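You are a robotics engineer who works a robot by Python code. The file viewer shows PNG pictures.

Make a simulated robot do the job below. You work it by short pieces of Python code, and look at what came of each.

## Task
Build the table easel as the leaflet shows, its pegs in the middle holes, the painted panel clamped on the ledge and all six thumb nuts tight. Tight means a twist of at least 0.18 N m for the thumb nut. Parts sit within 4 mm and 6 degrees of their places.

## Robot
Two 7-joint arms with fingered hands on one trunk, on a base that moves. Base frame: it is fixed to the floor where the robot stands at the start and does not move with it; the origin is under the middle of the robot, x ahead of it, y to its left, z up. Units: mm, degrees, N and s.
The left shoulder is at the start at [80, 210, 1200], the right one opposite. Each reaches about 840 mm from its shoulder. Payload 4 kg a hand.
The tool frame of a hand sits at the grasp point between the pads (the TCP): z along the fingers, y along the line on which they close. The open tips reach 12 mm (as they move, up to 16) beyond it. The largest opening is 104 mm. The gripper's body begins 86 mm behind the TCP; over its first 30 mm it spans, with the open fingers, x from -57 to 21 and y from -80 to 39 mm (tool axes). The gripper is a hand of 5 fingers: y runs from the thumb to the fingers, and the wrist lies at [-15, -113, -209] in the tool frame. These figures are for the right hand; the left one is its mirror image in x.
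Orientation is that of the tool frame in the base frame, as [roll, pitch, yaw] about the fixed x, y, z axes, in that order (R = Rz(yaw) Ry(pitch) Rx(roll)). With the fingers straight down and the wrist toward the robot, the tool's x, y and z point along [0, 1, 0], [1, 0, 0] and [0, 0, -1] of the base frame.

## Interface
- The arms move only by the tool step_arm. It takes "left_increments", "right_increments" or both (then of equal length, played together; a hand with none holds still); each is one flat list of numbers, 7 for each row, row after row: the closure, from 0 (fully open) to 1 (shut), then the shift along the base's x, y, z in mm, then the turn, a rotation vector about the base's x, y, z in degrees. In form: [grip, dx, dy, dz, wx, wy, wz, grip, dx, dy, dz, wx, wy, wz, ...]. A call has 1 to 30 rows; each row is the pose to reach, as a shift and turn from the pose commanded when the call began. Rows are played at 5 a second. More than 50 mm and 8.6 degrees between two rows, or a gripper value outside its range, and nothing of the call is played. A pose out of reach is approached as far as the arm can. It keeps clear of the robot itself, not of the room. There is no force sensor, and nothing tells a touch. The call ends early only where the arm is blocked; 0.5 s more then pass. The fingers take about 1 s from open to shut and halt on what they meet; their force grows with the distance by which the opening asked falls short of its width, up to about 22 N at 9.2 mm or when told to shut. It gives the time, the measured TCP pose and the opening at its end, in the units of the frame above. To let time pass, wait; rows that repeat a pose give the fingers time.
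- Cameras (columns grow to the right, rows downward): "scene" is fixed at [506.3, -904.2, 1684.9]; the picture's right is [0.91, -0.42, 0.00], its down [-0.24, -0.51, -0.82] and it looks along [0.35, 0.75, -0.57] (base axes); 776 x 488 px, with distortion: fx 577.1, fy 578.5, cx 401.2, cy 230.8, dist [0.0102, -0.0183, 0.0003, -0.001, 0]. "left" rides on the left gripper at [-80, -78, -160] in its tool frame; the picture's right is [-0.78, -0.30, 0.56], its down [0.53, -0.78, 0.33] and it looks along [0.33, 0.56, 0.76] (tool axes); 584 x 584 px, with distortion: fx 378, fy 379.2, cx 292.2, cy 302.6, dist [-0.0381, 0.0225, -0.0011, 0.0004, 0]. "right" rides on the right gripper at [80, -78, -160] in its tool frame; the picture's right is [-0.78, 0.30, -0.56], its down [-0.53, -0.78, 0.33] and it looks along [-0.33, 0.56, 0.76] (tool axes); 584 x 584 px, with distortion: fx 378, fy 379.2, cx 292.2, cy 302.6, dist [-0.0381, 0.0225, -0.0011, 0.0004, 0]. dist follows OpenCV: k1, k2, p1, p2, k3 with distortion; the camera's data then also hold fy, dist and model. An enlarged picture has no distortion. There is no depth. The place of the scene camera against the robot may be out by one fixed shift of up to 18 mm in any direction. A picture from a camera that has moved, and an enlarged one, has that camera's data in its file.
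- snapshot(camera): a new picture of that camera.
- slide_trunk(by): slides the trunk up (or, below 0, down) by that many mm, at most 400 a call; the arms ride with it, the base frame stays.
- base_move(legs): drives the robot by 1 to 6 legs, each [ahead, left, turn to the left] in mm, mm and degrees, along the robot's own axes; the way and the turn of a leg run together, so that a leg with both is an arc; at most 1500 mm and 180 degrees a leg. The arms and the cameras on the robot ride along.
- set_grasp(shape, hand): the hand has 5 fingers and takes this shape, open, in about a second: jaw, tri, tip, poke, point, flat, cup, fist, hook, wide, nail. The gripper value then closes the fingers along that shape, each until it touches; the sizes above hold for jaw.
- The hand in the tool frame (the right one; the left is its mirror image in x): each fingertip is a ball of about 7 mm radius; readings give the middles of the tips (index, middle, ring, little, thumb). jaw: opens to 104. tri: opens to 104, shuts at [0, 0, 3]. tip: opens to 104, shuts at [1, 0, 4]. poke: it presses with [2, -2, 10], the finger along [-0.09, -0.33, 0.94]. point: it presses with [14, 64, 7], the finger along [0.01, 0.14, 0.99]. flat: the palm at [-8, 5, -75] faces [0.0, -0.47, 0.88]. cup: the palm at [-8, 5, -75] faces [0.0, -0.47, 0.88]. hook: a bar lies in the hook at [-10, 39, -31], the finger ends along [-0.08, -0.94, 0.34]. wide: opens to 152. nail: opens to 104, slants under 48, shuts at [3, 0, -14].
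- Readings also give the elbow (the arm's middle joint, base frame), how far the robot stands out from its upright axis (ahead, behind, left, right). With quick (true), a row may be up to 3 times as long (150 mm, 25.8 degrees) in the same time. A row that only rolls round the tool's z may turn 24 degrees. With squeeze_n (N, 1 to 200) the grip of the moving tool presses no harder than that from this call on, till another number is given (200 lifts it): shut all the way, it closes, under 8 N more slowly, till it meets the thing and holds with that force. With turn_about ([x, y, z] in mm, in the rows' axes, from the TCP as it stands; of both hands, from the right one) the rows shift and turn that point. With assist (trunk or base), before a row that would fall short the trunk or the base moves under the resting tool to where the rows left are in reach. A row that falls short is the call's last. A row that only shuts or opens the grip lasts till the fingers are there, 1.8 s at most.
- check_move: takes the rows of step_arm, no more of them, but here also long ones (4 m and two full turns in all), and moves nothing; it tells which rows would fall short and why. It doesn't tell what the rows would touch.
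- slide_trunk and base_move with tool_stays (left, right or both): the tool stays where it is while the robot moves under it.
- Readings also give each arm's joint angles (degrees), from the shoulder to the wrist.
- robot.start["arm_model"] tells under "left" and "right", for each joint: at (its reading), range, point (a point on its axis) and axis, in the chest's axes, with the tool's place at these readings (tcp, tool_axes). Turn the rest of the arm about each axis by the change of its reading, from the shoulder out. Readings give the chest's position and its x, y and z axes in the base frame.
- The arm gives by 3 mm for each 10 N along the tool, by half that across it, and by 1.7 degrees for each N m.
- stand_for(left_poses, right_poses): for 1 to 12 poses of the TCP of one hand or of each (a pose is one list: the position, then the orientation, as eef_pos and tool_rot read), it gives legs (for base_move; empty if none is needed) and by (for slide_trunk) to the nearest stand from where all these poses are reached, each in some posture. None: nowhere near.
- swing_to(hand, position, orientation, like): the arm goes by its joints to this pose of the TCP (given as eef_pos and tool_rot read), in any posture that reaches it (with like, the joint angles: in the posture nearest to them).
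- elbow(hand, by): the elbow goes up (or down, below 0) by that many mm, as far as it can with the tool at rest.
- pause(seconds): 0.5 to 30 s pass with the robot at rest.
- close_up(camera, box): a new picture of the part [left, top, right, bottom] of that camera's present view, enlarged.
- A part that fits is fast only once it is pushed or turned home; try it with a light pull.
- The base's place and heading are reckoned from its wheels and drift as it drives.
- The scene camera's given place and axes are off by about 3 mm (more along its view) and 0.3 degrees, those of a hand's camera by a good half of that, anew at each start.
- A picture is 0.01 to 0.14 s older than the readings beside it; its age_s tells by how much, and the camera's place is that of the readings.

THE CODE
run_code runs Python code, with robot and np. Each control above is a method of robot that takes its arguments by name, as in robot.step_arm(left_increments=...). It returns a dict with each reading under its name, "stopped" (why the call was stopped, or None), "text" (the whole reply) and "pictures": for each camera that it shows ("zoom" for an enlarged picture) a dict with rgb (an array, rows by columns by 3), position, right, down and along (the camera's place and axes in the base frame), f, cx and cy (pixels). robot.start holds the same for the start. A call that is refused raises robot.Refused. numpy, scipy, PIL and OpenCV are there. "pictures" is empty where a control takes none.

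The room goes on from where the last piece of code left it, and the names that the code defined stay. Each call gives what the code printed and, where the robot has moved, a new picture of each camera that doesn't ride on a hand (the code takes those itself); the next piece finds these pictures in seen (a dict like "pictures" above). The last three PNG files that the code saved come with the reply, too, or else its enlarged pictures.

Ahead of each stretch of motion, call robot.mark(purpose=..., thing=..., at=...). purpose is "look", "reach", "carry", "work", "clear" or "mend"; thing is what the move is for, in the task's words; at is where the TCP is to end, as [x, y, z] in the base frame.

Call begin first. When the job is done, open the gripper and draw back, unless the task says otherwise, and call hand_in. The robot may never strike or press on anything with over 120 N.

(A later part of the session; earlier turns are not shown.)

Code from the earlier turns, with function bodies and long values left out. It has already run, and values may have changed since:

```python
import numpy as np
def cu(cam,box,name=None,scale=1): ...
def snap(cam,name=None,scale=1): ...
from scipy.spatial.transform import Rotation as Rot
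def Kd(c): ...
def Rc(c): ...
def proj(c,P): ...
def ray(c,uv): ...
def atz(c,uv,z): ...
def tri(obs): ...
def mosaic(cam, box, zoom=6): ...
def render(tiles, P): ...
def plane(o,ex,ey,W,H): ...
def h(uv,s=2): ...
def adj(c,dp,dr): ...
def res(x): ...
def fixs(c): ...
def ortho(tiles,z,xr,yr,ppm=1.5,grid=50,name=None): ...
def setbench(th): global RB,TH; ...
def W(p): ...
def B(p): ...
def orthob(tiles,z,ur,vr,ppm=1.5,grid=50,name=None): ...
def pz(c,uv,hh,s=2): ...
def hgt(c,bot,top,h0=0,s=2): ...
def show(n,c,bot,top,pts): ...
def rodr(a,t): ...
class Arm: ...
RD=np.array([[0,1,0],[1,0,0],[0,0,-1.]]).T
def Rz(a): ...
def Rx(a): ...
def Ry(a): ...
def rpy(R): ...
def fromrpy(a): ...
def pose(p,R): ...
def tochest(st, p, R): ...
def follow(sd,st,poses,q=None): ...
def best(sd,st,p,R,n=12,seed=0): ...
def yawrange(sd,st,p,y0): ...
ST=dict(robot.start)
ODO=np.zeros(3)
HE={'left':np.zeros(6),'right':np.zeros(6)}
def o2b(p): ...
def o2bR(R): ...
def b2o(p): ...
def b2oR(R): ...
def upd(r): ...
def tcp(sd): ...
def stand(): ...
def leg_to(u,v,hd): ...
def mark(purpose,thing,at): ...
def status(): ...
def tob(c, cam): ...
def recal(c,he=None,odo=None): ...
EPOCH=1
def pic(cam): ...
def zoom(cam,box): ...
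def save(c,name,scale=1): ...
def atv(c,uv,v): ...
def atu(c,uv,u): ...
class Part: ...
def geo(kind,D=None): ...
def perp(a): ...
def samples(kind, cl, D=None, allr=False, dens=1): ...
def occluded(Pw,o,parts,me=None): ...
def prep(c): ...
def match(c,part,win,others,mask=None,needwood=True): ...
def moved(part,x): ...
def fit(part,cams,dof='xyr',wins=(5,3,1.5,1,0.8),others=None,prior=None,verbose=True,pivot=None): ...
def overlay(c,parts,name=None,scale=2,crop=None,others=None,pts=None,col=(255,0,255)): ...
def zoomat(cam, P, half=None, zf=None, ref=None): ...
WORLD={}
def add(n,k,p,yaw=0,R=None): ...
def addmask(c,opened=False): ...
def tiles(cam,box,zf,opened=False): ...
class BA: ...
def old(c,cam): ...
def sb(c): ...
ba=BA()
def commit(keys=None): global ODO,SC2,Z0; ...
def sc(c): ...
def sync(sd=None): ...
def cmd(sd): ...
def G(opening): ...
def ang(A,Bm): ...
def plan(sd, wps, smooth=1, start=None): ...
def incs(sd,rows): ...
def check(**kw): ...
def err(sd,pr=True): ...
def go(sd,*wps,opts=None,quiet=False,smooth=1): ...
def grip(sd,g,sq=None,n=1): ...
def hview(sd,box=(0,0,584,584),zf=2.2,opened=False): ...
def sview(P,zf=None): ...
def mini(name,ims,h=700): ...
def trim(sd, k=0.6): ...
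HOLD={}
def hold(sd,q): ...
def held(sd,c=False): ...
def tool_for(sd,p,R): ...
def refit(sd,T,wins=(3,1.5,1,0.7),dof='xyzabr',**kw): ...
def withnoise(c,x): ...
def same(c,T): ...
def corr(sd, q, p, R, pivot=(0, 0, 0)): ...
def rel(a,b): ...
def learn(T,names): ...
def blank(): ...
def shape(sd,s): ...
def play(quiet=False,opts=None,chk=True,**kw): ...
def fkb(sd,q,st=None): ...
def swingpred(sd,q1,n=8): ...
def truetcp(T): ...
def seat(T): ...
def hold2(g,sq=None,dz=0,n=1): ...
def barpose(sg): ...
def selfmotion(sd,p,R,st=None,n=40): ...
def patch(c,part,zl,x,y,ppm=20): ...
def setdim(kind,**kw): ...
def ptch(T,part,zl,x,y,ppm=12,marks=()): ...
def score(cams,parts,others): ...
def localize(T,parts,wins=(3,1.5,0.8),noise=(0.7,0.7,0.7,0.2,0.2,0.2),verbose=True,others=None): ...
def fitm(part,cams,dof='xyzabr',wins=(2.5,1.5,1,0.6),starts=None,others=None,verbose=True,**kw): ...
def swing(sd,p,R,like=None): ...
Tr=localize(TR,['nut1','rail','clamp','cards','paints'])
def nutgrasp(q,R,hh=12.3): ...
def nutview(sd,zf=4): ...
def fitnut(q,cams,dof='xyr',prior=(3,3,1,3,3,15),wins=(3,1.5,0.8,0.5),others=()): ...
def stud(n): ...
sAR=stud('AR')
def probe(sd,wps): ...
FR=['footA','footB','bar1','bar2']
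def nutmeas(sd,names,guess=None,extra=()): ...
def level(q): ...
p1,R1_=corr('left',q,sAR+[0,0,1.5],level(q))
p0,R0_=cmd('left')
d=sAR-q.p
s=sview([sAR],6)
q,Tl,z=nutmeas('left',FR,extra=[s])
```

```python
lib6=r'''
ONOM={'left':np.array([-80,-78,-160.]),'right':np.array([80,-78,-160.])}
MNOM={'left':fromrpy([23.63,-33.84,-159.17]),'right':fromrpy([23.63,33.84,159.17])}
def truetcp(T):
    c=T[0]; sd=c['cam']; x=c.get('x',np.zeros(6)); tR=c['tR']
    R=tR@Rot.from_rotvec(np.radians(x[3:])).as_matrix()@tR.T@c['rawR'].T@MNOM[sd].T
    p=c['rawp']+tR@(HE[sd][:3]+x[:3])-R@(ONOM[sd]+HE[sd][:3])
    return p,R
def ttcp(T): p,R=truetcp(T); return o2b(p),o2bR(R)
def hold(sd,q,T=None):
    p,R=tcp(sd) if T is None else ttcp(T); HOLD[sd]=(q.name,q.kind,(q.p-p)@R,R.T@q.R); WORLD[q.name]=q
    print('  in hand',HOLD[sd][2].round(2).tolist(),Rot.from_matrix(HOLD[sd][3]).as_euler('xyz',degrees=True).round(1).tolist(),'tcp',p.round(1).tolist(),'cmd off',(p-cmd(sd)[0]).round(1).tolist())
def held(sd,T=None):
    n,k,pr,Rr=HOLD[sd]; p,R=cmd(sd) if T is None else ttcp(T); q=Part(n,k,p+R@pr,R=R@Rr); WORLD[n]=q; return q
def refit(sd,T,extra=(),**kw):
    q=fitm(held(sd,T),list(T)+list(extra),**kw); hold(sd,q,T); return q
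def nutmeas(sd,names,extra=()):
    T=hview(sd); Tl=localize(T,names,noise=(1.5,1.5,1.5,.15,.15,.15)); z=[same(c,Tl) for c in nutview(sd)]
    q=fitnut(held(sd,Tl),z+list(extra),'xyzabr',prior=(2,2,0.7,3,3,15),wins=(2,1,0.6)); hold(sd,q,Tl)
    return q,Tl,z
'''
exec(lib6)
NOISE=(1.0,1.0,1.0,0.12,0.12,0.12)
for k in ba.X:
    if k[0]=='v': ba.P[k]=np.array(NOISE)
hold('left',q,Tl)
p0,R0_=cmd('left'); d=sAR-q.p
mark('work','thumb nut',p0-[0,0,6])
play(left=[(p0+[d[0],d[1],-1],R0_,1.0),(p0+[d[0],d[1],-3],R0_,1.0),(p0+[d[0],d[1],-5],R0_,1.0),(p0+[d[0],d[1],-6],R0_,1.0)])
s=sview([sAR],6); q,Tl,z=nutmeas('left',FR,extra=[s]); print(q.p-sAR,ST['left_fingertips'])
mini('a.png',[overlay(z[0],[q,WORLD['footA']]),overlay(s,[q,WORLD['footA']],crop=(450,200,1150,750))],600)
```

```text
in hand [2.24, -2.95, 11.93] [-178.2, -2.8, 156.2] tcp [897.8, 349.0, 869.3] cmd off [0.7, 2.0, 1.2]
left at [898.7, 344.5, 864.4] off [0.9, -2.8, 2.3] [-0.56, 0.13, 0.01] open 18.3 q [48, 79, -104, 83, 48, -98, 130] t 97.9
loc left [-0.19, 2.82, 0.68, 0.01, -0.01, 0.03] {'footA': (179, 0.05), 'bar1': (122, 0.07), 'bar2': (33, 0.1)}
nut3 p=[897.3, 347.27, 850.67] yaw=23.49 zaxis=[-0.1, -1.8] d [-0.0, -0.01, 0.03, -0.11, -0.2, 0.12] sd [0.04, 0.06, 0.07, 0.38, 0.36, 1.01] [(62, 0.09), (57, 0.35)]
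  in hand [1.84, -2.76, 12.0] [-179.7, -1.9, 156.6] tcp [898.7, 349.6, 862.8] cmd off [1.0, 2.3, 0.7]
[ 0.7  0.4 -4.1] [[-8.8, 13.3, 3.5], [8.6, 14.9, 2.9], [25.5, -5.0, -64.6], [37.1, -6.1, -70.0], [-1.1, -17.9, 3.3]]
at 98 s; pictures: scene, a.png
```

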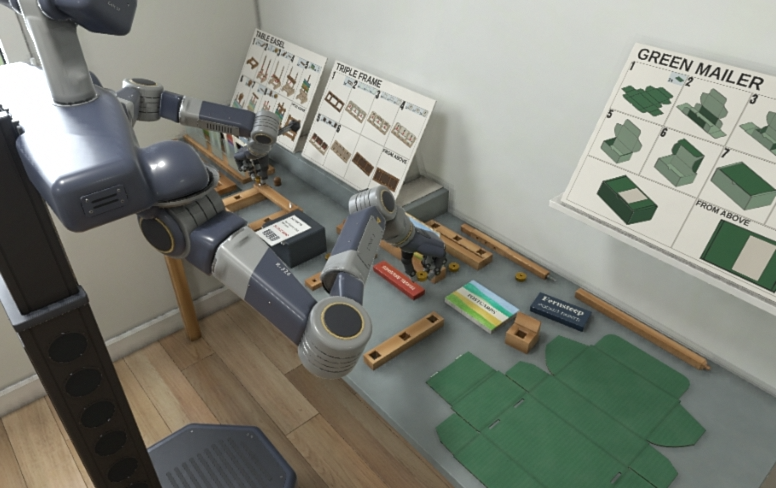

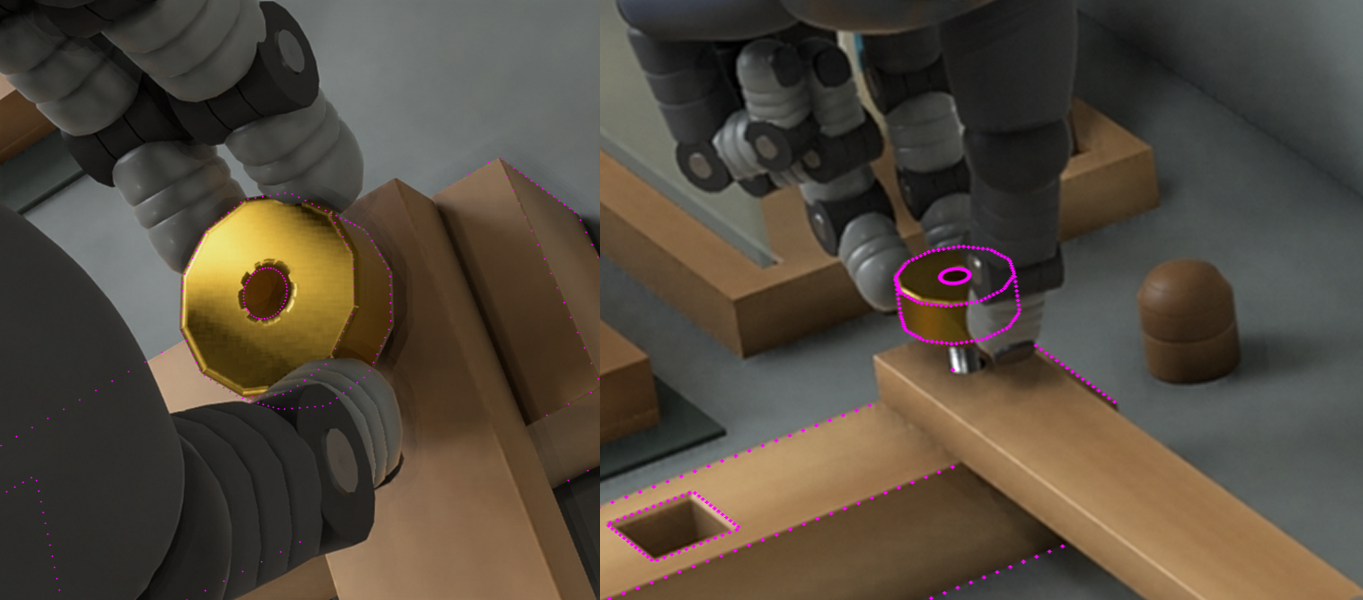

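```python
p0,R0_=cmd('left')
play(left=[(p0+[-0.3,-0.2,-2],R0_,1.0),(p0+[-0.5,-0.3,-4],R0_,1.0),(p0+[-0.5,-0.3,-5],R0_,1.0)])
s=sview([sAR],6); q,Tl,z=nutmeas('left',FR,extra=[s]); print(q.p-sAR,ST['left_fingertips'])
mini('a.png',[overlay(z[0],[q,WORLD['footA']]),overlay(s,[q,WORLD['footA']],crop=(450,200,1150,750))],500)
```

```text
left at [898.7, 344.9, 860.0] off [1.4, -2.1, 2.9] [-0.56, 0.13, 0.11] open 18.7 q [48, 78, -104, 82, 48, -98, 130] t 98.8
loc left [2.49, 2.21, -0.29, 0.03, -0.1, -0.03] {'footA': (179, 0.05), 'bar1': (128, 0.08), 'bar2': (31, 0.09)}
nut3 p=[896.91, 346.72, 846.22] yaw=25.89 zaxis=[-2.7, 1.2] d [-0.03, 0.09, -0.07, 0.16, -0.15, -0.38] sd [0.04, 0.06, 0.07, 0.39, 0.35, 1.03] [(61, 0.1), (58, 0.28)]
  in hand [1.83, -2.77, 12.29] [176.6, -0.9, 154.2] tcp [898.3, 349.0, 858.7] cmd off [1.0, 2.0, 1.6]
[ 0.3 -0.1 -8.6] [[-8.9, 13.9, 4.0], [8.6, 14.9, 2.9], [25.5, -5.0, -64.6], [37.1, -6.1, -70.0], [-1.1, -18.0, 1.7]]
at 99 s; pictures: scene, a.png
```

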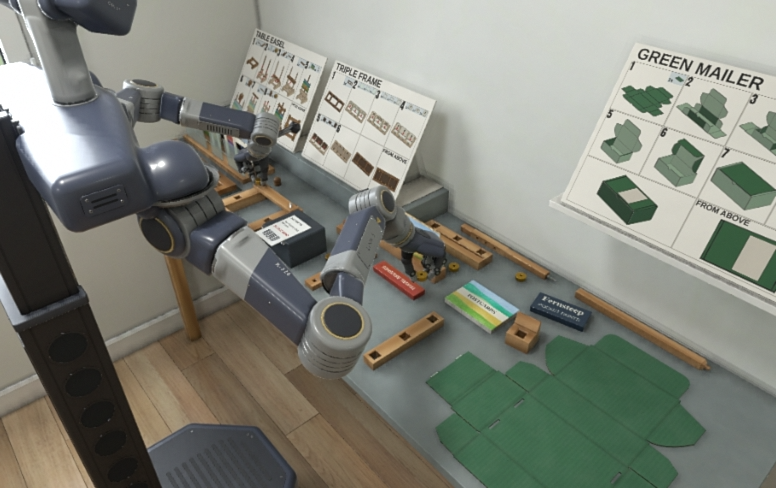

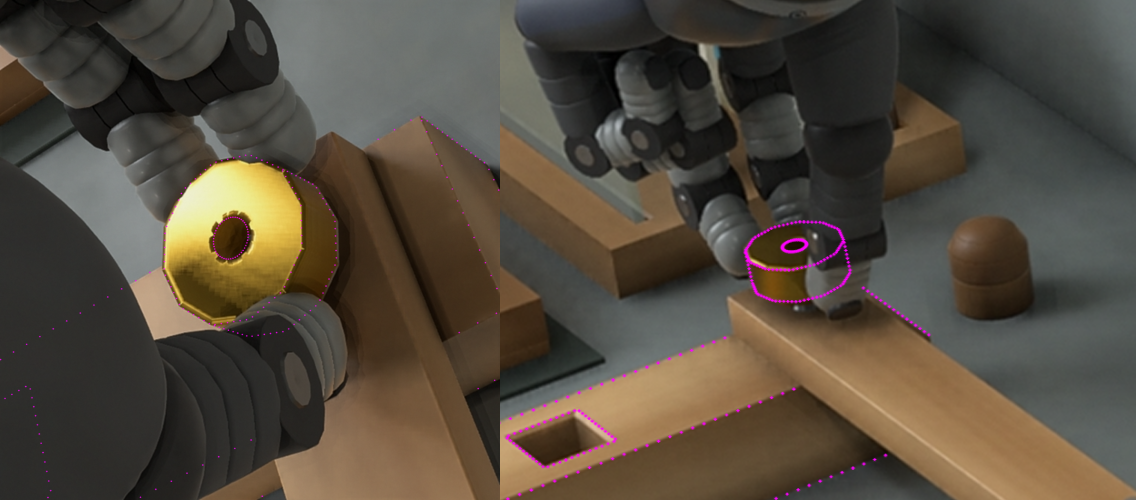

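```python
def turnrows(sd,deg,dz,g,step=20,piv=None,start=None,end=True):
    p0,R0=cmd(sd) if start is None else start[:2]
    piv=p0+R0@HOLD[sd][2] if piv is None else piv
    n=int(np.ceil(abs(deg)/step)); rows=[]
    for i in range(1,n+1):
        t=i/n; Q=Rz(deg*t); rows.append((piv+Q@(p0-piv)+[0,0,dz*t],Q@R0,g))
    return rows
p0,R0_=cmd('left'); print(Rot.from_matrix(R0_@RD.T).as_euler('zyx',degrees=True))
r1=[(p0+[0,0,-1.5],R0_,1.0)]; r1+=turnrows('left',-90,-1,1.0,15,start=r1[0])
try:
    play(left=r1)
except robot.Refused as e: print(e)
s=sview([sAR],6); q,Tl,z=nutmeas('left',FR,extra=[s]); print(q.p-sAR,ST['left_fingertips'])
mini('a.png',[overlay(z[0],[q,WORLD['footA']]),overlay(s,[q,WORLD['footA']],crop=(450,200,1150,750))],500)
```

```text
[90.1 -2.1  2.9]
left at [899.6, 341.9, 857.2] off [1.5, -1.6, 2.6] [0.23, 0.36, 0.02] open 19.2 q [68, 98, -130, 94, 53, -16, 60] t 100.7
loc left [0.86, -1.88, -0.25, -0.26, 0.11, -0.44] {'footB': (10, 0.04), 'bar1': (170, 0.06), 'footA': (177, 0.07)}
nut3 p=[897.21, 347.15, 844.77] yaw=-66.33 zaxis=[0.9, -0.5] d [0.01, -0.01, 0.02, 0.06, 0.03, -0.04] sd [0.07, 0.07, 0.09, 0.37, 0.41, 1.07] [(69, 0.12), (60, 0.35)]
  in hand [3.34, -2.22, 12.14] [177.6, -3.5, 156.9] tcp [898.9, 344.2, 857.1] cmd off [0.9, 0.7, 2.5]
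[  0.6   0.3 -10. ] [[-9.0, 13.2, 2.7], [8.6, 14.9, 2.9], [25.5, -5.0, -64.6], [37.1, -6.1, -70.0], [0.3, -17.8, 3.3]]
at 101 s; pictures: scene, a.png
```

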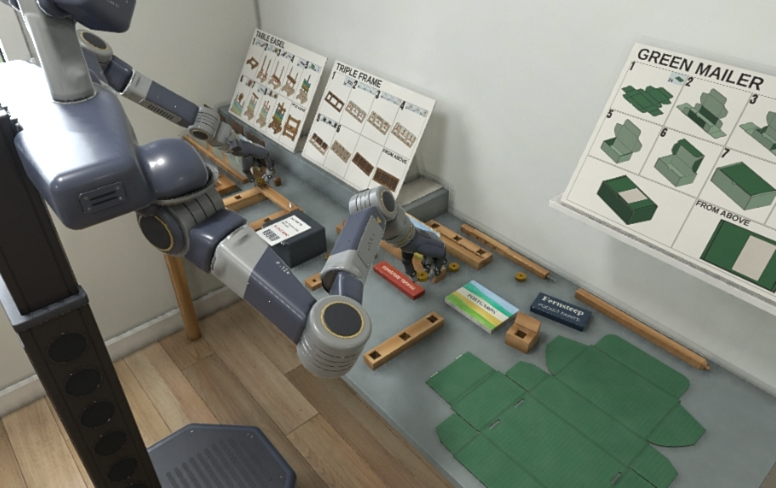

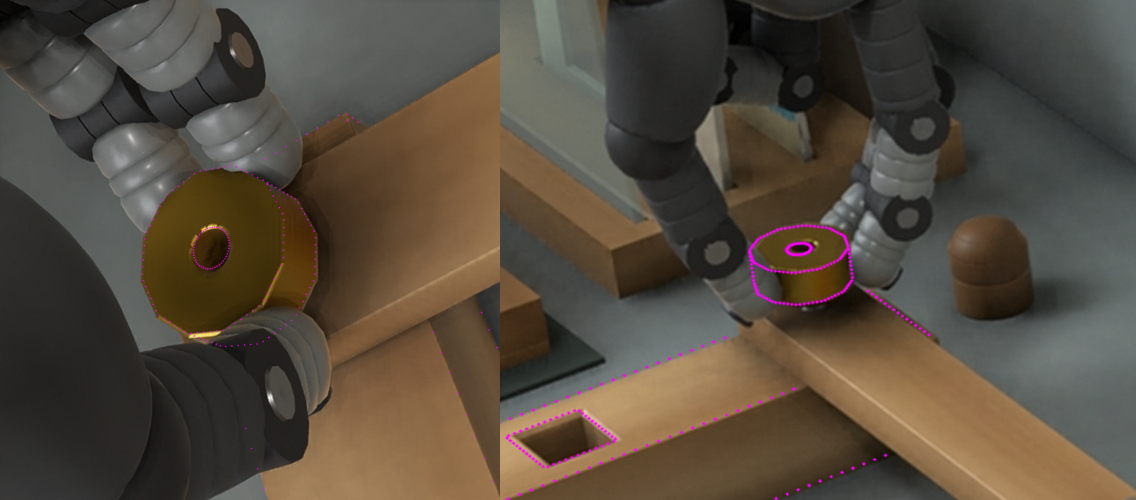

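```python
r1=turnrows('left',-120,-0.8,1.0,15); t=check(left=r1); blank()
```

```text
every row is in reach
left fingertips at the last pose, as now bent (base frame): [[740.0, 571.0, 852.0], [757.0, 565.0, 852.0], [780.0, 583.0, 918.0], [792.0, 582.0, 924.0], [756.0, 599.0, 851.0]]
at 101 s; pictures: scene, z.png
```

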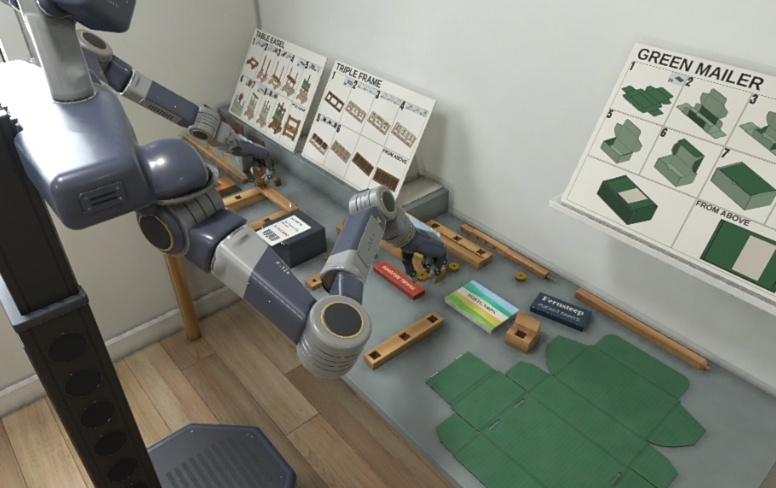

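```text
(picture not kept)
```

```python
play(left=r1)
s=sview([sAR],6); q,Tl,z=nutmeas('left',FR+['fin'],extra=[s]); print(q.p-sAR,ST['left_fingertips'])
for n in FR: fit(WORLD[n],[sview([sAR,sAR+[-150,-170,0]],6)],wins=(2,1,0.6))
mini('a.png',[overlay(z[0],[q,WORLD['footA']]),overlay(s,[q,WORLD['footA']],crop=(450,200,1150,750))],500)
```

```text
left at [895.6, 344.0, 857.4] off [2.5, -2.5, 3.6] [0.14, -0.47, 0.12] open 19.2 q [39, 76, -91, 23, 112, -106, -134] t 103.9
  loc jump 446 533
loc left [-2.52, 1.48, 1.78, -0.41, -0.57, -0.33] {'footB': (257, 0.21), 'footA': (306, 0.13), 'bar2': (239, 0.21), 'bar1': (112, 0.21), 'fin': (6, 0.25)}
nut3 p=[896.4, 345.45, 844.3] yaw=-157.82 zaxis=[1.6, 1.9] d [-0.02, 0.11, 0.16, 0.64, -0.09, 1.72] sd [0.04, 0.11, 0.15, 0.45, 0.49, 1.04] [(72, 0.07), (7, 0.29)]
  in hand [3.17, -2.37, 11.02] [-178.8, -1.5, 128.4] tcp [893.1, 345.2, 855.5] cmd off [0.0, -1.2, 1.7]
[ -0.2  -1.4 -10.5] [[-9.0, 13.2, 2.7], [8.6, 14.9, 2.9], [25.5, -5.0, -64.6], [37.1, -6.1, -70.0], [0.1, -17.2, 1.9]]
footA p=[821.95, 346.45, 799.95] yaw=-0.77 zaxis=[0.0, 0.0] d [-0.43, -0.23, 0.0, 0.0, 0.0, -0.91] sd [0.06, 0.06, 0.11] [(94, 0.03)]
footB p=[823.56, 185.95, 799.95] yaw=-0.16 zaxis=[0.0, 0.0] d [0.03, 0.07, 0.0, 0.0, 0.0, 0.02] sd [0.06, 0.07, 0.11] [(66, 0.05)]
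bar1 p=[896.81, 265.39, 830.26] yaw=0.01 zaxis=[-1.3, 0.2] d [-0.32, -0.65, 0.0, 0.0, 0.0, 0.16] sd [0.04, 0.1, 0.04] [(108, 0.08)]
bar2 p=[749.44, 262.97, 829.79] yaw=0.96 zaxis=[0.0, 0.0] d [0.98, -3.35, 0.0, 0.0, 0.0, 0.55] sd [0.13, 0.8, 0.16] [(6, 0.1)]
at 104 s; pictures: scene, a.png
```

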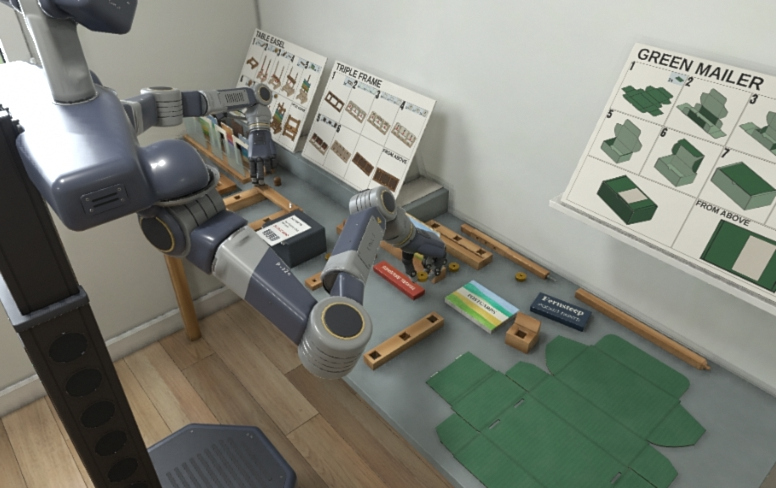

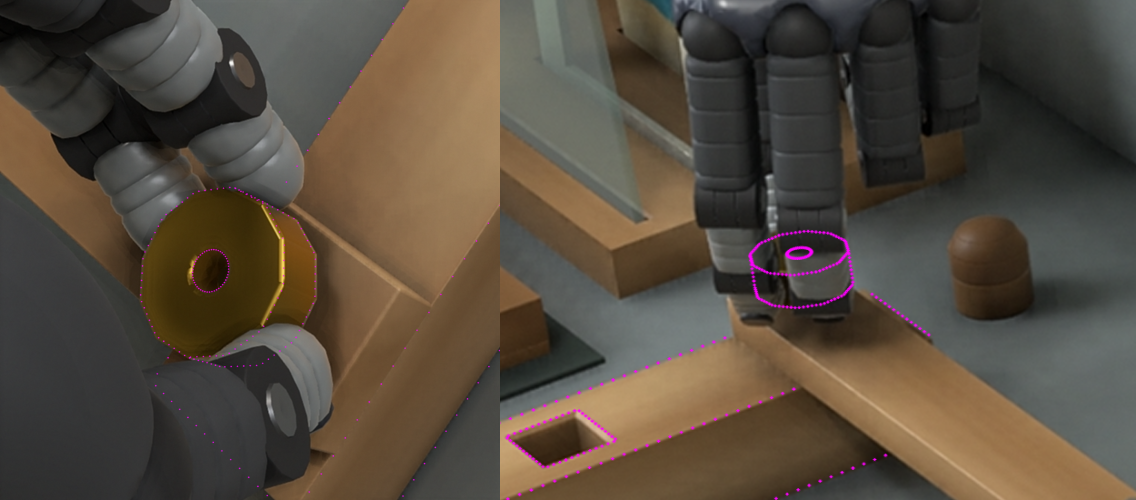

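```python
def frameupd(cams,names=FR,wins=(2,1,0.6)):
    for n in names:
        if n.startswith('foot'): WORLD[n]=fit(WORLD[n],cams,wins=wins,prior=[1.5,1.5,1,1,1,1.0])
    for n,sg in(('bar1',1),('bar2',-1)):
        p,R,d=barpose(sg); WORLD[n]=Part(n,'bar',p,R=R)
    print('frame',rel(WORLD['footA'],WORLD['footB']),'bars',round(WORLD['bar1'].yaw(),2),round(WORLD['bar2'].yaw(),2))
frameupd(Tl+[sview([sAR,sAR+[-150,-170,0]],6)])
PIVH={'left':np.array([1.5,-1.8,12.0]),'right':np.array([-1.0,-1.8,12.0])}
def nutpose(sd,p,yaw): R=Rz(yaw)@RD; return np.array(p)-R@PIVH[sd],R
def arc(sd,p,y0,y1,z0,z1,g,step=22):
    n=int(np.ceil(abs(y1-y0)/step)); return [(*nutpose(sd,[p[0],p[1],z0+(z1-z0)*i/n],y0+(y1-y0)*i/n),g) for i in range(1,n+1)]
sAR=stud('AR'); sBF=stud('BF'); HOLD.pop('left'); WORLD['nut3']=Part('nut3','nut',sAR-[0,0,10.5])
seat(Tl)
pl0,Rl0=cmd('left')
play(left=[(pl0,Rl0,G(40))],quiet=True)
zN=sAR[2]-10.5
rl=[(*nutpose('left',[sAR[0],sAR[1],zN+1],-120),G(40))]+arc('left',sAR,-120,90,zN+1,zN,G(40))
mark('carry','thumb nut',sBF+[0,0,12])
R1_=Rz(110)@RD; p1=nutpose('right',sBF+[0,0,8],110)[0]
rr=plan('right',[([840,-60,950],Rz(50)@RD,None,220),(p1+[10,-30,70],Rz(100)@RD,None,200),(p1+[0,0,15],R1_,None,150),(p1,R1_,None,60)]); rr.append(rr[-1])
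check(left=rl,right=rr); blank()
```

```text
footA p=[822.07, 346.66, 799.95] yaw=-0.21 zaxis=[0.0, 0.0] d [-0.31, -0.02, 0.0, 0.0, 0.0, -0.34] sd [0.03, 0.01, 0.02] [(11, 0.06), (56, 0.12), (87, 0.09), (125, 0.09), (34, 0.15), (33, 0.14), (94, 0.16)]
footB p=[824.2, 185.98, 799.95] yaw=0.77 zaxis=[0.0, 0.0] d [0.67, 0.1, 0.0, 0.0, 0.0, 0.95] sd [0.03, 0.03, 0.05] [(60, 0.1), (103, 0.11), (1, 0.02), (62, 0.11), (83, 0.1), (1, 0.0), (2, 0.02), (2, 0.01), (64, 0.27)]
frame ([2.71, -160.67, 0.0], [0.0, 0.0, 0.98]) bars 0.76 0.76
seat left [ 0.  -1.2  1.8] [-0.   0.1  0.5]
left hand would fall short: row 10, 11, 12, 13, 14, 15, 16, 17, 18, 19, 20 (row 10: joint 6, 7 at its end (1 is at the shoulder); short by 1.0 mm and 132.0 degrees; another posture of the arm reaches the last pose; with assist the robot looks for a place from which the rows are in reach)
left fingertips at the last pose, as now bent (base frame): [[756.0, 614.0, 852.0], [739.0, 609.0, 851.0], [733.0, 573.0, 913.0], [722.0, 570.0, 921.0], [763.0, 559.0, 853.0]]
right fingertips at the last pose, as now bent (base frame): [[640.0, 397.0, 870.0], [653.0, 407.0, 870.0], [677.0, 402.0, 940.0], [687.0, 407.0, 945.0], [666.0, 375.0, 870.0]]
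at 105 s; pictures: scene, z.png
```

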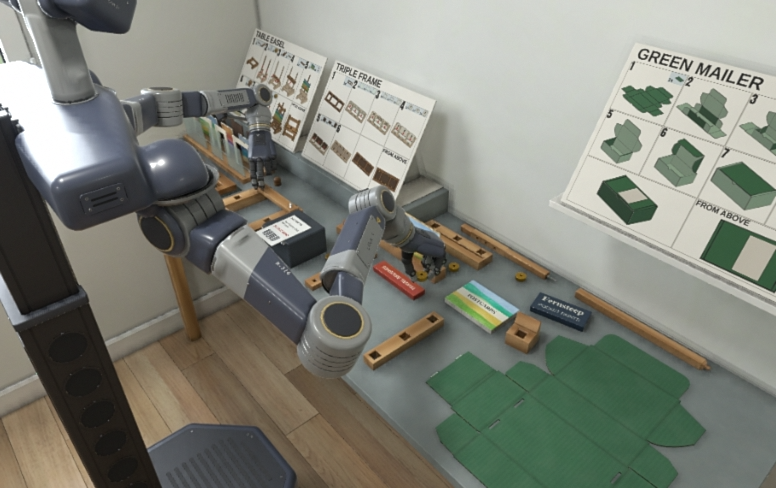

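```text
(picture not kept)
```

```python
def prows(sd,rows):
    n=len(rows); st=int(np.ceil(n/30)); t=robot.check_move(**{sd+'_increments':incs(sd,rows[::-1][::st][::-1])})['text'].split('\n')[0]; print(n,t[:170]); return 'every row' in t
for y1,stp in((90,10),(60,22),(60,15),(30,22),(-20,22)):
    prows('left',[(*nutpose('left',[sAR[0],sAR[1],zN+1],-120),G(40))]+arc('left',sAR,-120,y1,zN+1,zN,G(40),stp))
st=stand()
for yw in(-120,-60,0,45,90):
    print(yw,[ (q[[2,4,5,6]].round().astype(int).tolist(),int(fkb('left',q)[2][3][2])) for q in selfmotion('left',*nutpose('left',[sAR[0],sAR[1],zN],yw),n=14)])
blank()
```

```text
22 left hand would fall short: row 20, 21, 22 (row 20: joint 6, 7 at its end (1 is at the shoulder); short by 2.0 mm and 131.0 degrees; another posture of the arm reaches th
10 every row is in reach
13 every row is in reach
8 every row is in reach
6 every row is in reach
-120 [([-108, 127, -100, -136], 1155), ([-67, 87, -109, -133], 1092), ([-50, 71, -113, -133], 1071), ([89, -71, -113, -161], 1125)]
-60 [([-105, 126, -59, -79], 1156), ([-14, 48, -102, -81], 966), ([12, 30, -108, -88], 965), ([36, 12, -112, -98], 980), ([58, -9, -112, -109], 1014), ([106, -61, -96, -132], 1158)]
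0 [([-145, 39, -8, 89], 1307), ([-137, 57, -13, 64], 1286), ([-92, 53, -53, 16], 1059), ([-43, 30, -77, -13], 931), ([9, 15, -84, -30], 917), ([35, 8, -86, -39], 925), ([47, 3, -86, -44], 934), ([65, -6, -86, -54], 961), ([82, -18, -83, -67], 1013), ([117, -45, -63, -100], 1199)]
45 [([-131, 51, -53, 111], 1264), ([-110, 39, -68, 93], 1160), ([-91, 24, -80, 74], 1045), ([-24, -11, -85, 33], 916), ([0, -17, -83, 25], 913), ([44, -28, -78, 12], 926), ([57, -33, -74, 6], 940), ([79, -43, -65, -7], 992), ([88, -47, -58, -15], 1031), ([128, -56, -21, -57], 1254)]
90 [([-127, 74, -79, 135], 1241), ([-82, 25, -107, 111], 1047), ([28, -51, -95, 63], 944), ([39, -57, -92, 60], 952), ([49, -63, -87, 58], 965), ([62, -72, -81, 55], 988), ([78, -84, -70, 53], 1032), ([99, -105, -54, 54], 1118), ([108, -117, -46, 58], 1160)]
at 105 s; pictures: scene, z.png
```

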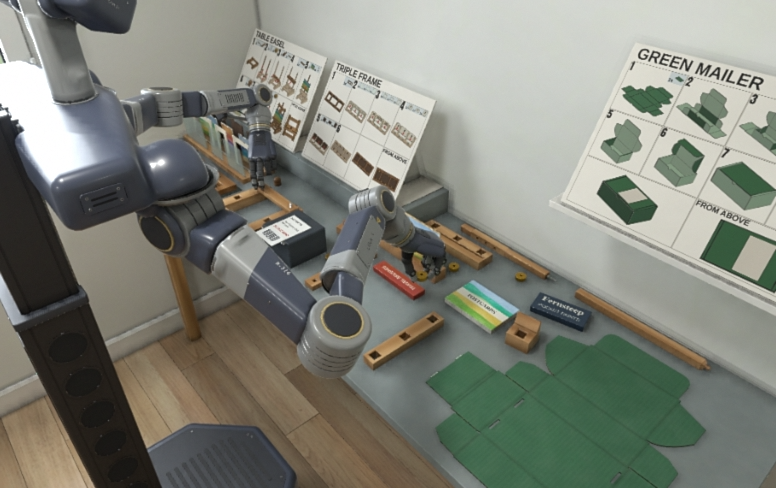

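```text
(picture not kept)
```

```python
lib7=r'''
def joint(views,free,fixed=(),wins=(2,1.2,0.7,0.6),sig=(2,2,0,0,0,1.5),verbose=True):
    # views: lists of hand tiles (raw or localized) or scene pictures (corrected); fits camera noise and part poses together
    b=BA(); b.par('sc',np.zeros(6),0); b.par('z',[0],0)
    for sd in HE: b.par('he'+sd,HE[sd],0)
    b.par('odo%d'%EPOCH,ODO,0); ks=[]
    for n in free:
        sg=sig
        if isinstance(n,tuple): n,sg=n
        b.addpart(n,WORLD[n],sg); ks.append(n)
    for n in list(fixed): b.addpart(n,WORLD[n],(0,)*6); ks.append(n)
    for V in views:
        b.addview(V,ks,(1.5,1.5,1.5,.15,.15,.15))
        if 'x' in V[0]: b.X['v%d'%(len(b.views)-1)]=V[0]['x'].copy()
    import io,contextlib
    for i,w in enumerate(wins):
        with contextlib.redirect_stdout(io.StringIO() if (i<len(wins)-1 or not verbose) else __import__('sys').stdout): b.step(w,2,frozen=['dims'])
    out=[]
    for n in free:
        n=n[0] if isinstance(n,tuple) else n; WORLD[n]=b.part(n)
        if verbose: print('  ',WORLD[n],b.sd['p'+n].round(2).tolist())
    for vi,V in enumerate(views):
        if V[0]['cam']=='scene': out.append(V); continue
        x=b.X['v%d'%vi].copy(); o=[withnoise(c,x) for c in V]
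        for c in o: c['x']=x
        out.append(o)
    return out
def sframe(): 
    C=(WORLD['footA'].p+WORLD['footB'].p)/2
    return [sview([C+[0,70,30]],6),sview([C+[0,-80,30]],6)]
def frel(): print('frame',rel(WORLD['footA'],WORLD['footB']),'bars',round(WORLD['bar1'].yaw(),2),round(WORLD['bar2'].yaw(),2),'A',round(WORLD['footA'].yaw(),2))
'''
exec(lib7)
TL=hview('left',opened=False); SS=sframe()
Tl,_=joint([TL,SS],FR,['printer','up1','fin']); frel()
mini('a.png',[overlay(same(pic('left'),Tl),[WORLD[n] for n in FR+['printer']]),overlay(SS[1],[WORLD[n] for n in FR])],700)
```

```text
0.6 {0: (949, 0.1), 1: (764, 0.1)}
   footA p=[821.77, 346.74, 799.95] yaw=-0.66 zaxis=[0.0, 0.0] [0.08, 0.07, 0.0, 0.0, 0.0, 0.05]
   footB p=[823.57, 186.12, 799.95] yaw=-0.20 zaxis=[0.0, 0.0] [0.07, 0.08, 0.0, 0.0, 0.0, 0.11]
   bar1 p=[896.92, 266.22, 829.79] yaw=0.06 zaxis=[0.0, 0.0] [0.06, 0.12, 0.0, 0.0, 0.0, 0.06]
   bar2 p=[747.65, 267.15, 829.79] yaw=0.20 zaxis=[0.0, 0.0] [0.21, 0.14, 0.0, 0.0, 0.0, 0.14]
frame ([3.64, -160.59, 0.0], [0.0, 0.0, 0.46]) bars 0.06 0.2 A -0.66
at 105 s; pictures: a.png
```

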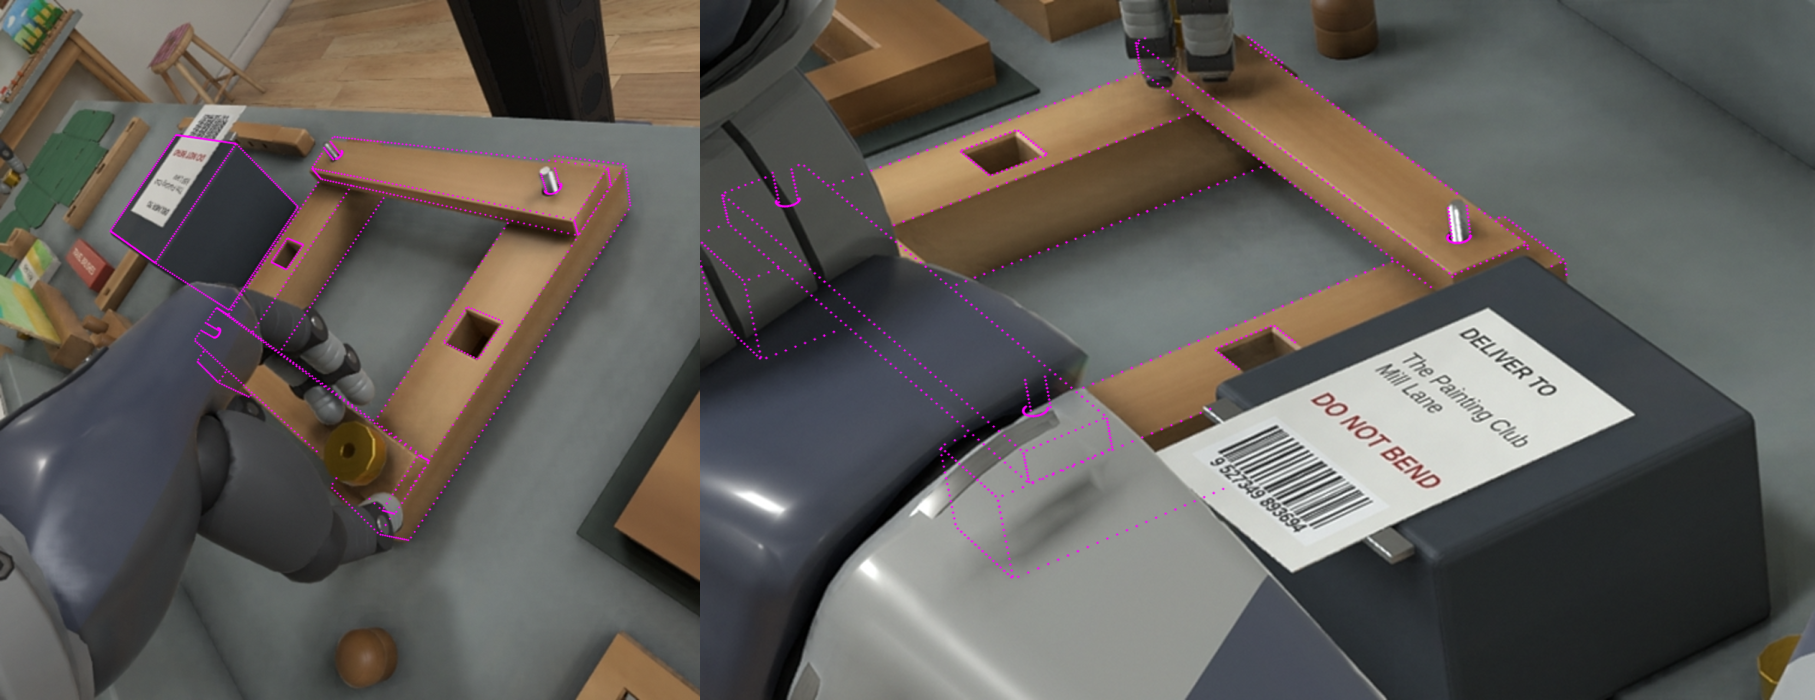

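```python
sAR=stud('AR'); sBF=stud('BF'); seat(Tl)
rl=[(*nutpose('left',[sAR[0],sAR[1],zN+1],-120),G(40))]+arc('left',sAR,-120,-45,zN+1,zN+1,G(40))
rr=plan('right',[([840,-60,950],Rz(50)@RD,None,220)])
play(left=rl,right=rr)
upd(robot.elbow(hand='left',by=-150)); print(np.round(ST['left_joint angles']),o2b(ST['left_elbow']))
R1_=Rz(110)@RD; p1=nutpose('right',sBF+[0,0,8],110)[0]
rl=arc('left',sAR,-45,80,zN+1,zN,G(40))
rr=plan('right',[(p1+[10,-30,70],Rz(100)@RD,None,200),(p1+[0,0,15],R1_,None,150),(p1,R1_,None,60)]); rr.append(rr[-1])
play(left=rl,right=rr); status()
hold('right',Part('nut1','nut',tcp('right')[0]+tcp('right')[1]@PIVH['right']))
s=sview([sBF],6); q,Tr,z=nutmeas('right',FR+['printer']); print(q.p-sBF,ST['right_fingertips'])
mini('a.png',[overlay(same(pic('right'),Tr),[WORLD[n] for n in FR]),overlay(z[0],[q,WORLD['footB']]),pic('left')],550)
```

```text
seat left [ 0.7  0.2 -0.7] [ 0.3 -0.5 -0.4]
left at [896.9, 343.5, 857.2] off [0.7, -0.1, -0.1] [-0.07, 0.07, -0.22] open 41.1 q [75, 71, -94, 74, 103, -57, -55] t 108.4
right at [838.0, -57.7, 948.0] off [-2.0, 2.3, -2.0] [-0.18, -0.37, -0.02] open 16.0 q [40, 74, -88, 110, 62, -62, 21] t 108.4
[ 57.  40. -35.  74.  56. -91. -61.] [561.9 337.4 960.1]
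right hand would fall short: row 8, 9, 10, 11 (row 8: the arm would meet the other arm; short by 11.0 mm and 2.0 degrees; another posture of the arm reaches the last pose; with assist the robot looks for a place from which the rows are in reach)
left fingertips at the last pose, as now bent (base frame): [[761.0, 613.0, 853.0], [743.0, 611.0, 852.0], [731.0, 575.0, 912.0], [719.0, 573.0, 918.0], [758.0, 557.0, 853.0]]
right fingertips at the last pose, as now bent (base frame): [[638.0, 397.0, 870.0], [652.0, 409.0, 870.0], [676.0, 403.0, 940.0], [686.0, 408.0, 945.0], [665.0, 377.0, 871.0]]
Traceback (most recent call last):
  File "code74", line 10, in <module>
    play(left=rl,right=rr); status()
    ~~~~^^^^^^^^^^^^^^^^^^
  File "code30", line 8, in play
    if 'every row is in reach' not in t: print(t); raise RuntimeError('not in reach; nothing moved')
                                                   ^^^^^^^^^^^^^^^^^^^^^^^^^^^^^^^^^^^^^^^^^^^^^^^^^
RuntimeError: not in reach; nothing moved
at 110 s; pictures: scene
```

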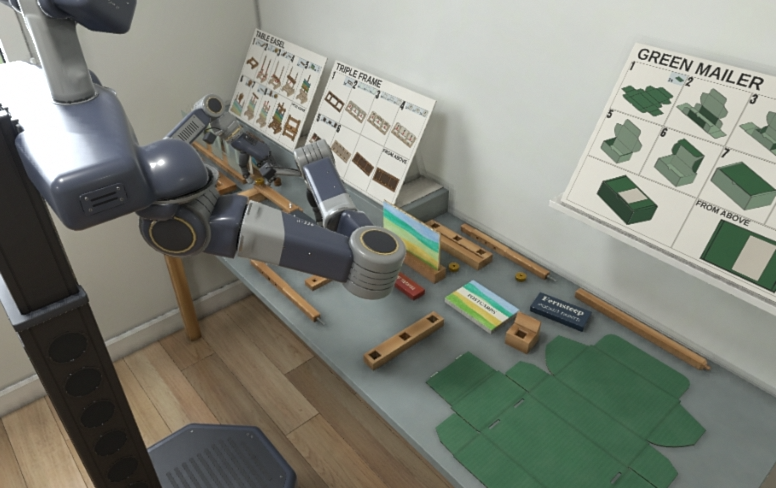

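```python
R1_=Rz(120)@RD; p1=nutpose('right',sBF+[0,0,6],120)[0]
rr=plan('right',[(p1+[10,-30,70],Rz(105)@RD,None,200),(p1+[0,0,15],R1_,None,150),(p1,R1_,None,60)]); rr.append(rr[-1])
rl=arc('left',sAR,-45,20,zN+1,zN,G(40),10)
play(left=rl,right=rr); status()
HOLD['right']=('nut1','nut',PIVH['right'],RD.T)
s=sview([sBF],6); q,Tr,z=nutmeas('right',FR+['printer']); print(q.p-sBF,ST['right_fingertips'])
mini('a.png',[overlay(same(pic('right'),Tr),[WORLD[n] for n in FR]),overlay(z[0],[q,WORLD['footB']]),pic('left')],550)
```

```text
left at [900.1, 344.2, 856.1] off [1.9, -0.9, -0.2] [-0.16, 0.15, -0.12] open 41.1 q [51, 23, -34, 97, 10, -79, 7] t 112.9
right at [745.4, 188.4, 871.6] off [-2.2, 1.0, -1.2] [0.19, -0.12, -0.02] open 14.7 q [-13, 68, -81, 63, 95, -63, -53] t 112.9
left [900.1 344.2 856.1] rot [-0.1  0.2 19.9] open 41.1 tri q [51, 23, -34, 97, 10, -79, 7] elb [527.0, 266.0, 916.0]
right [745.4 188.4 871.6] rot [ -0.   -0.3 120. ] open 14.7 tri q [-13, 68, -81, 63, 95, -63, -53] elb [748.0, -197.0, 1086.0]
stand [ 393.2  -32.1    0.1 1199.8] t 112.9
loc right [0.09, 0.83, 1.65, -0.21, -0.02, -0.14] {'footB': (302, 0.08), 'bar2': (79, 0.21), 'printer': (26, 0.35), 'bar1': (59, 0.08)}
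nut1 p=[744.26, 190.42, 859.59] yaw=114.68 zaxis=[-1.2, 0.4] d [0.06, 0.23, -0.35, 0.64, 0.3, 0.01] sd [0.09, 0.27, 0.39, 0.54, 0.63, 1.25] [(67, 0.08)]
  in hand [-0.67, -0.84, 12.95] [179.5, -1.2, 95.4] tcp [743.2, 190.7, 872.5] cmd off [-4.4, 3.3, -0.3]
[-5.1  4.   4.8] [[9.6, 12.9, 4.1], [-8.9, 13.5, 3.8], [-24.3, -3.7, -65.2], [-37.4, -6.8, -70.7], [-1.2, -17.6, 3.1]]
at 113 s; pictures: scene, a.png
```

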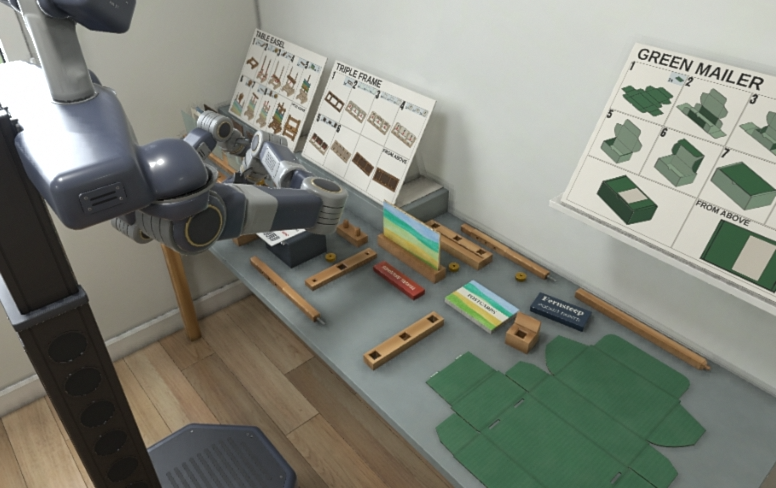

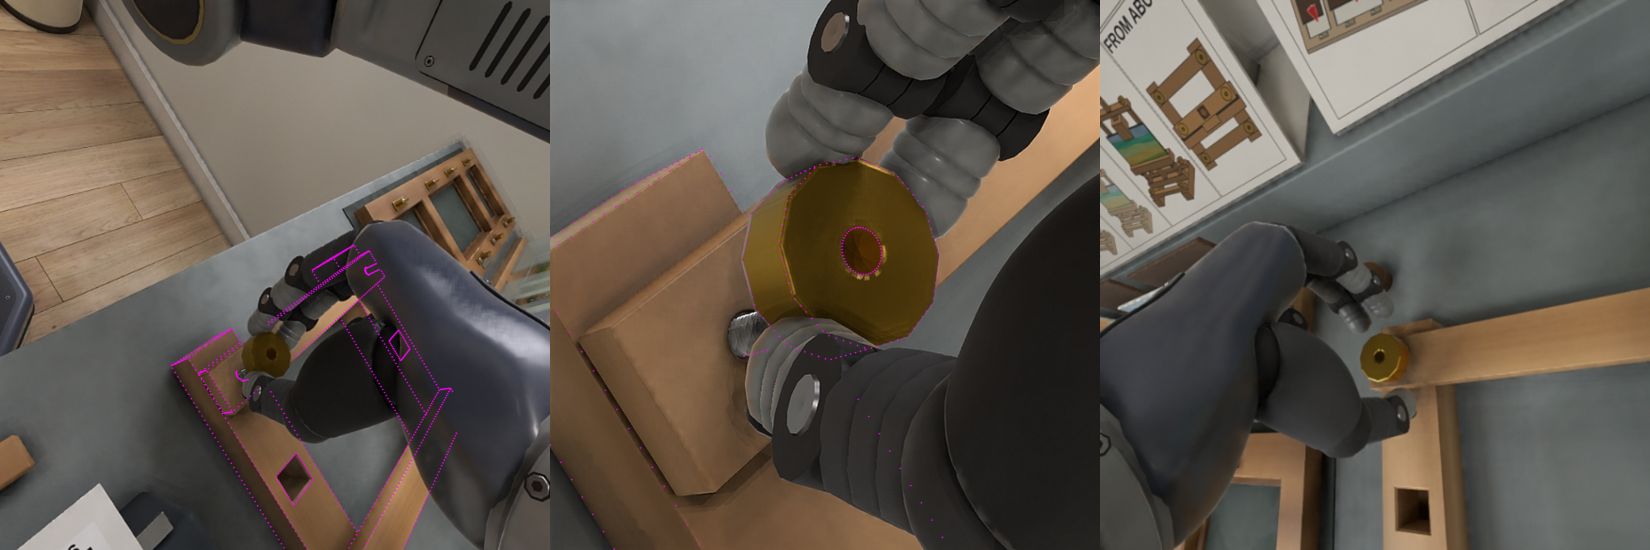

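```python
seat(Tr); p1,R1_=corr('right',q,sBF+[0,0,2],q.R)
go('right',(p1,R1_,None,25,8),(p1,R1_,None,25,8,0.2),smooth=0)
q,Tr,z=nutmeas('right',FR+['printer']); print(q.p-sBF); blank()
```

```text
seat right [-4.4  3.3 -0.2] [ 0.4 -0.2  0.1]
right at [751.0, 185.7, 867.6] off [2.6, -1.0, -2.1] [-0.32, 0.0, 0.29] open 14.7 q [-12, 68, -82, 62, 96, -63, -55] t 114.2
loc right [-1.28, 0.63, 0.91, -0.35, -0.04, -0.07] {'footB': (290, 0.08), 'bar2': (66, 0.17), 'printer': (38, 0.29), 'bar1': (60, 0.06)}
nut1 p=[749.76, 187.21, 855.62] yaw=143.29 zaxis=[-0.9, -0.1] d [0.0, 0.04, -0.06, 0.2, 0.23, 0.62] sd [0.08, 0.25, 0.37, 0.51, 0.53, 1.0] [(74, 0.08)]
  in hand [-0.23, -0.8, 13.31] [179.7, -0.8, 67.2] tcp [749.1, 187.7, 868.9] cmd off [0.8, 1.0, -0.8]
[0.4 0.8 0.8]
at 114 s; pictures: scene, z.png
```

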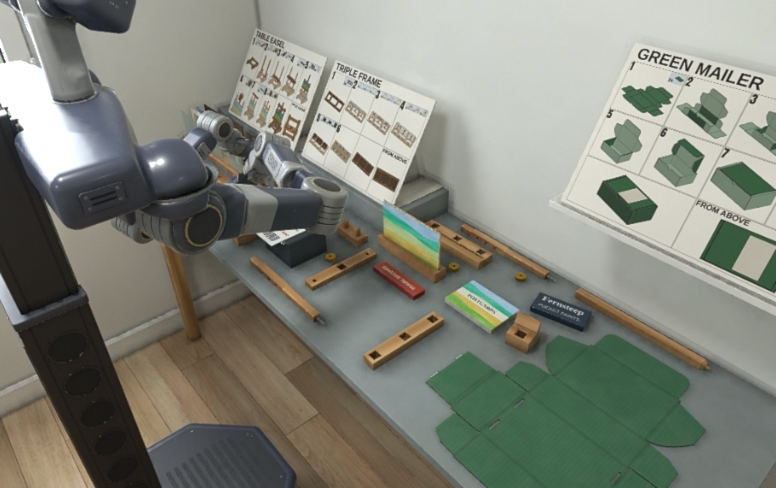

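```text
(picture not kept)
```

```python
p0,R0_=cmd('right'); d=sBF-q.p
mark('work','thumb nut',p0-[0,0,11])
play(right=[(p0+[d[0],d[1],z],R0_,1.0) for z in(-0.5,-3,-6,-9,-11.3)])
q,Tr,z=nutmeas('right',FR+['printer']); print(q.p-sBF)
def nutlook(sd,name,names,dof='xyzr'):
    T=hview(sd); Tl=localize(T,names,noise=(1.5,1.5,1.5,.15,.15,.15)); z=[same(c,Tl) for c in nutview(sd)]
    q=fitnut(WORLD[name],z,dof,prior=(0.6,0.6,1.5,1,1,15),wins=(2,1,0.6)); WORLD[name]=q
    p,R=ttcp(Tl); print('  in hand',((q.p-p)@R).round(1),'cmd off',(p-cmd(sd)[0]).round(1)); return q,Tl,z
ql,Tl,zl_=nutlook('left','nut3',FR); print(ql.p-sAR)
mini('a.png',[overlay(z[0],[q,WORLD['footB']]),overlay(zl_[0],[ql,WORLD['footA']])],550)
```

```text
right at [751.9, 184.0, 858.8] off [4.0, -1.9, 0.4] [-0.23, 0.05, 0.29] open 14.9 q [-12, 67, -82, 61, 96, -62, -56] t 115.6
loc right [-0.19, 1.14, 1.48, -0.28, -0.14, 0.04] {'footB': (303, 0.05), 'bar2': (51, 0.17), 'printer': (12, 0.37), 'bar1': (46, 0.05)}
nut1 p=[749.23, 185.09, 847.75] yaw=173.62 zaxis=[0.2, -0.4] d [-0.09, -0.21, 0.34, -0.13, 0.34, 2.69] sd [0.08, 0.27, 0.39, 0.49, 0.54, 1.0] [(73, 0.07)]
  in hand [0.19, -1.83, 11.3] [-180.0, 0.3, 36.7] tcp [748.5, 186.7, 859.1] cmd off [0.5, 0.8, 0.6]
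[-0.1 -1.3 -7. ]
loc left [1.5, -0.23, 1.04, -0.16, 0.13, 0.21] {'footA': (184, 0.08), 'bar1': (179, 0.1)}
nut3 p=[895.62, 344.64, 847.05] yaw=-6.33 zaxis=[0.0, 0.0] d [-0.1, -0.23, 0.37, 0.0, 0.0, -0.04] sd [0.08, 0.18, 0.3, 0.91] [(81, 0.07)]
  in hand [-0.1 -5.1  9. ] cmd off [ 2.2  1.4 -0.3]
[-0.3 -1.3 -7.7]
at 116 s; pictures: scene, a.png
```

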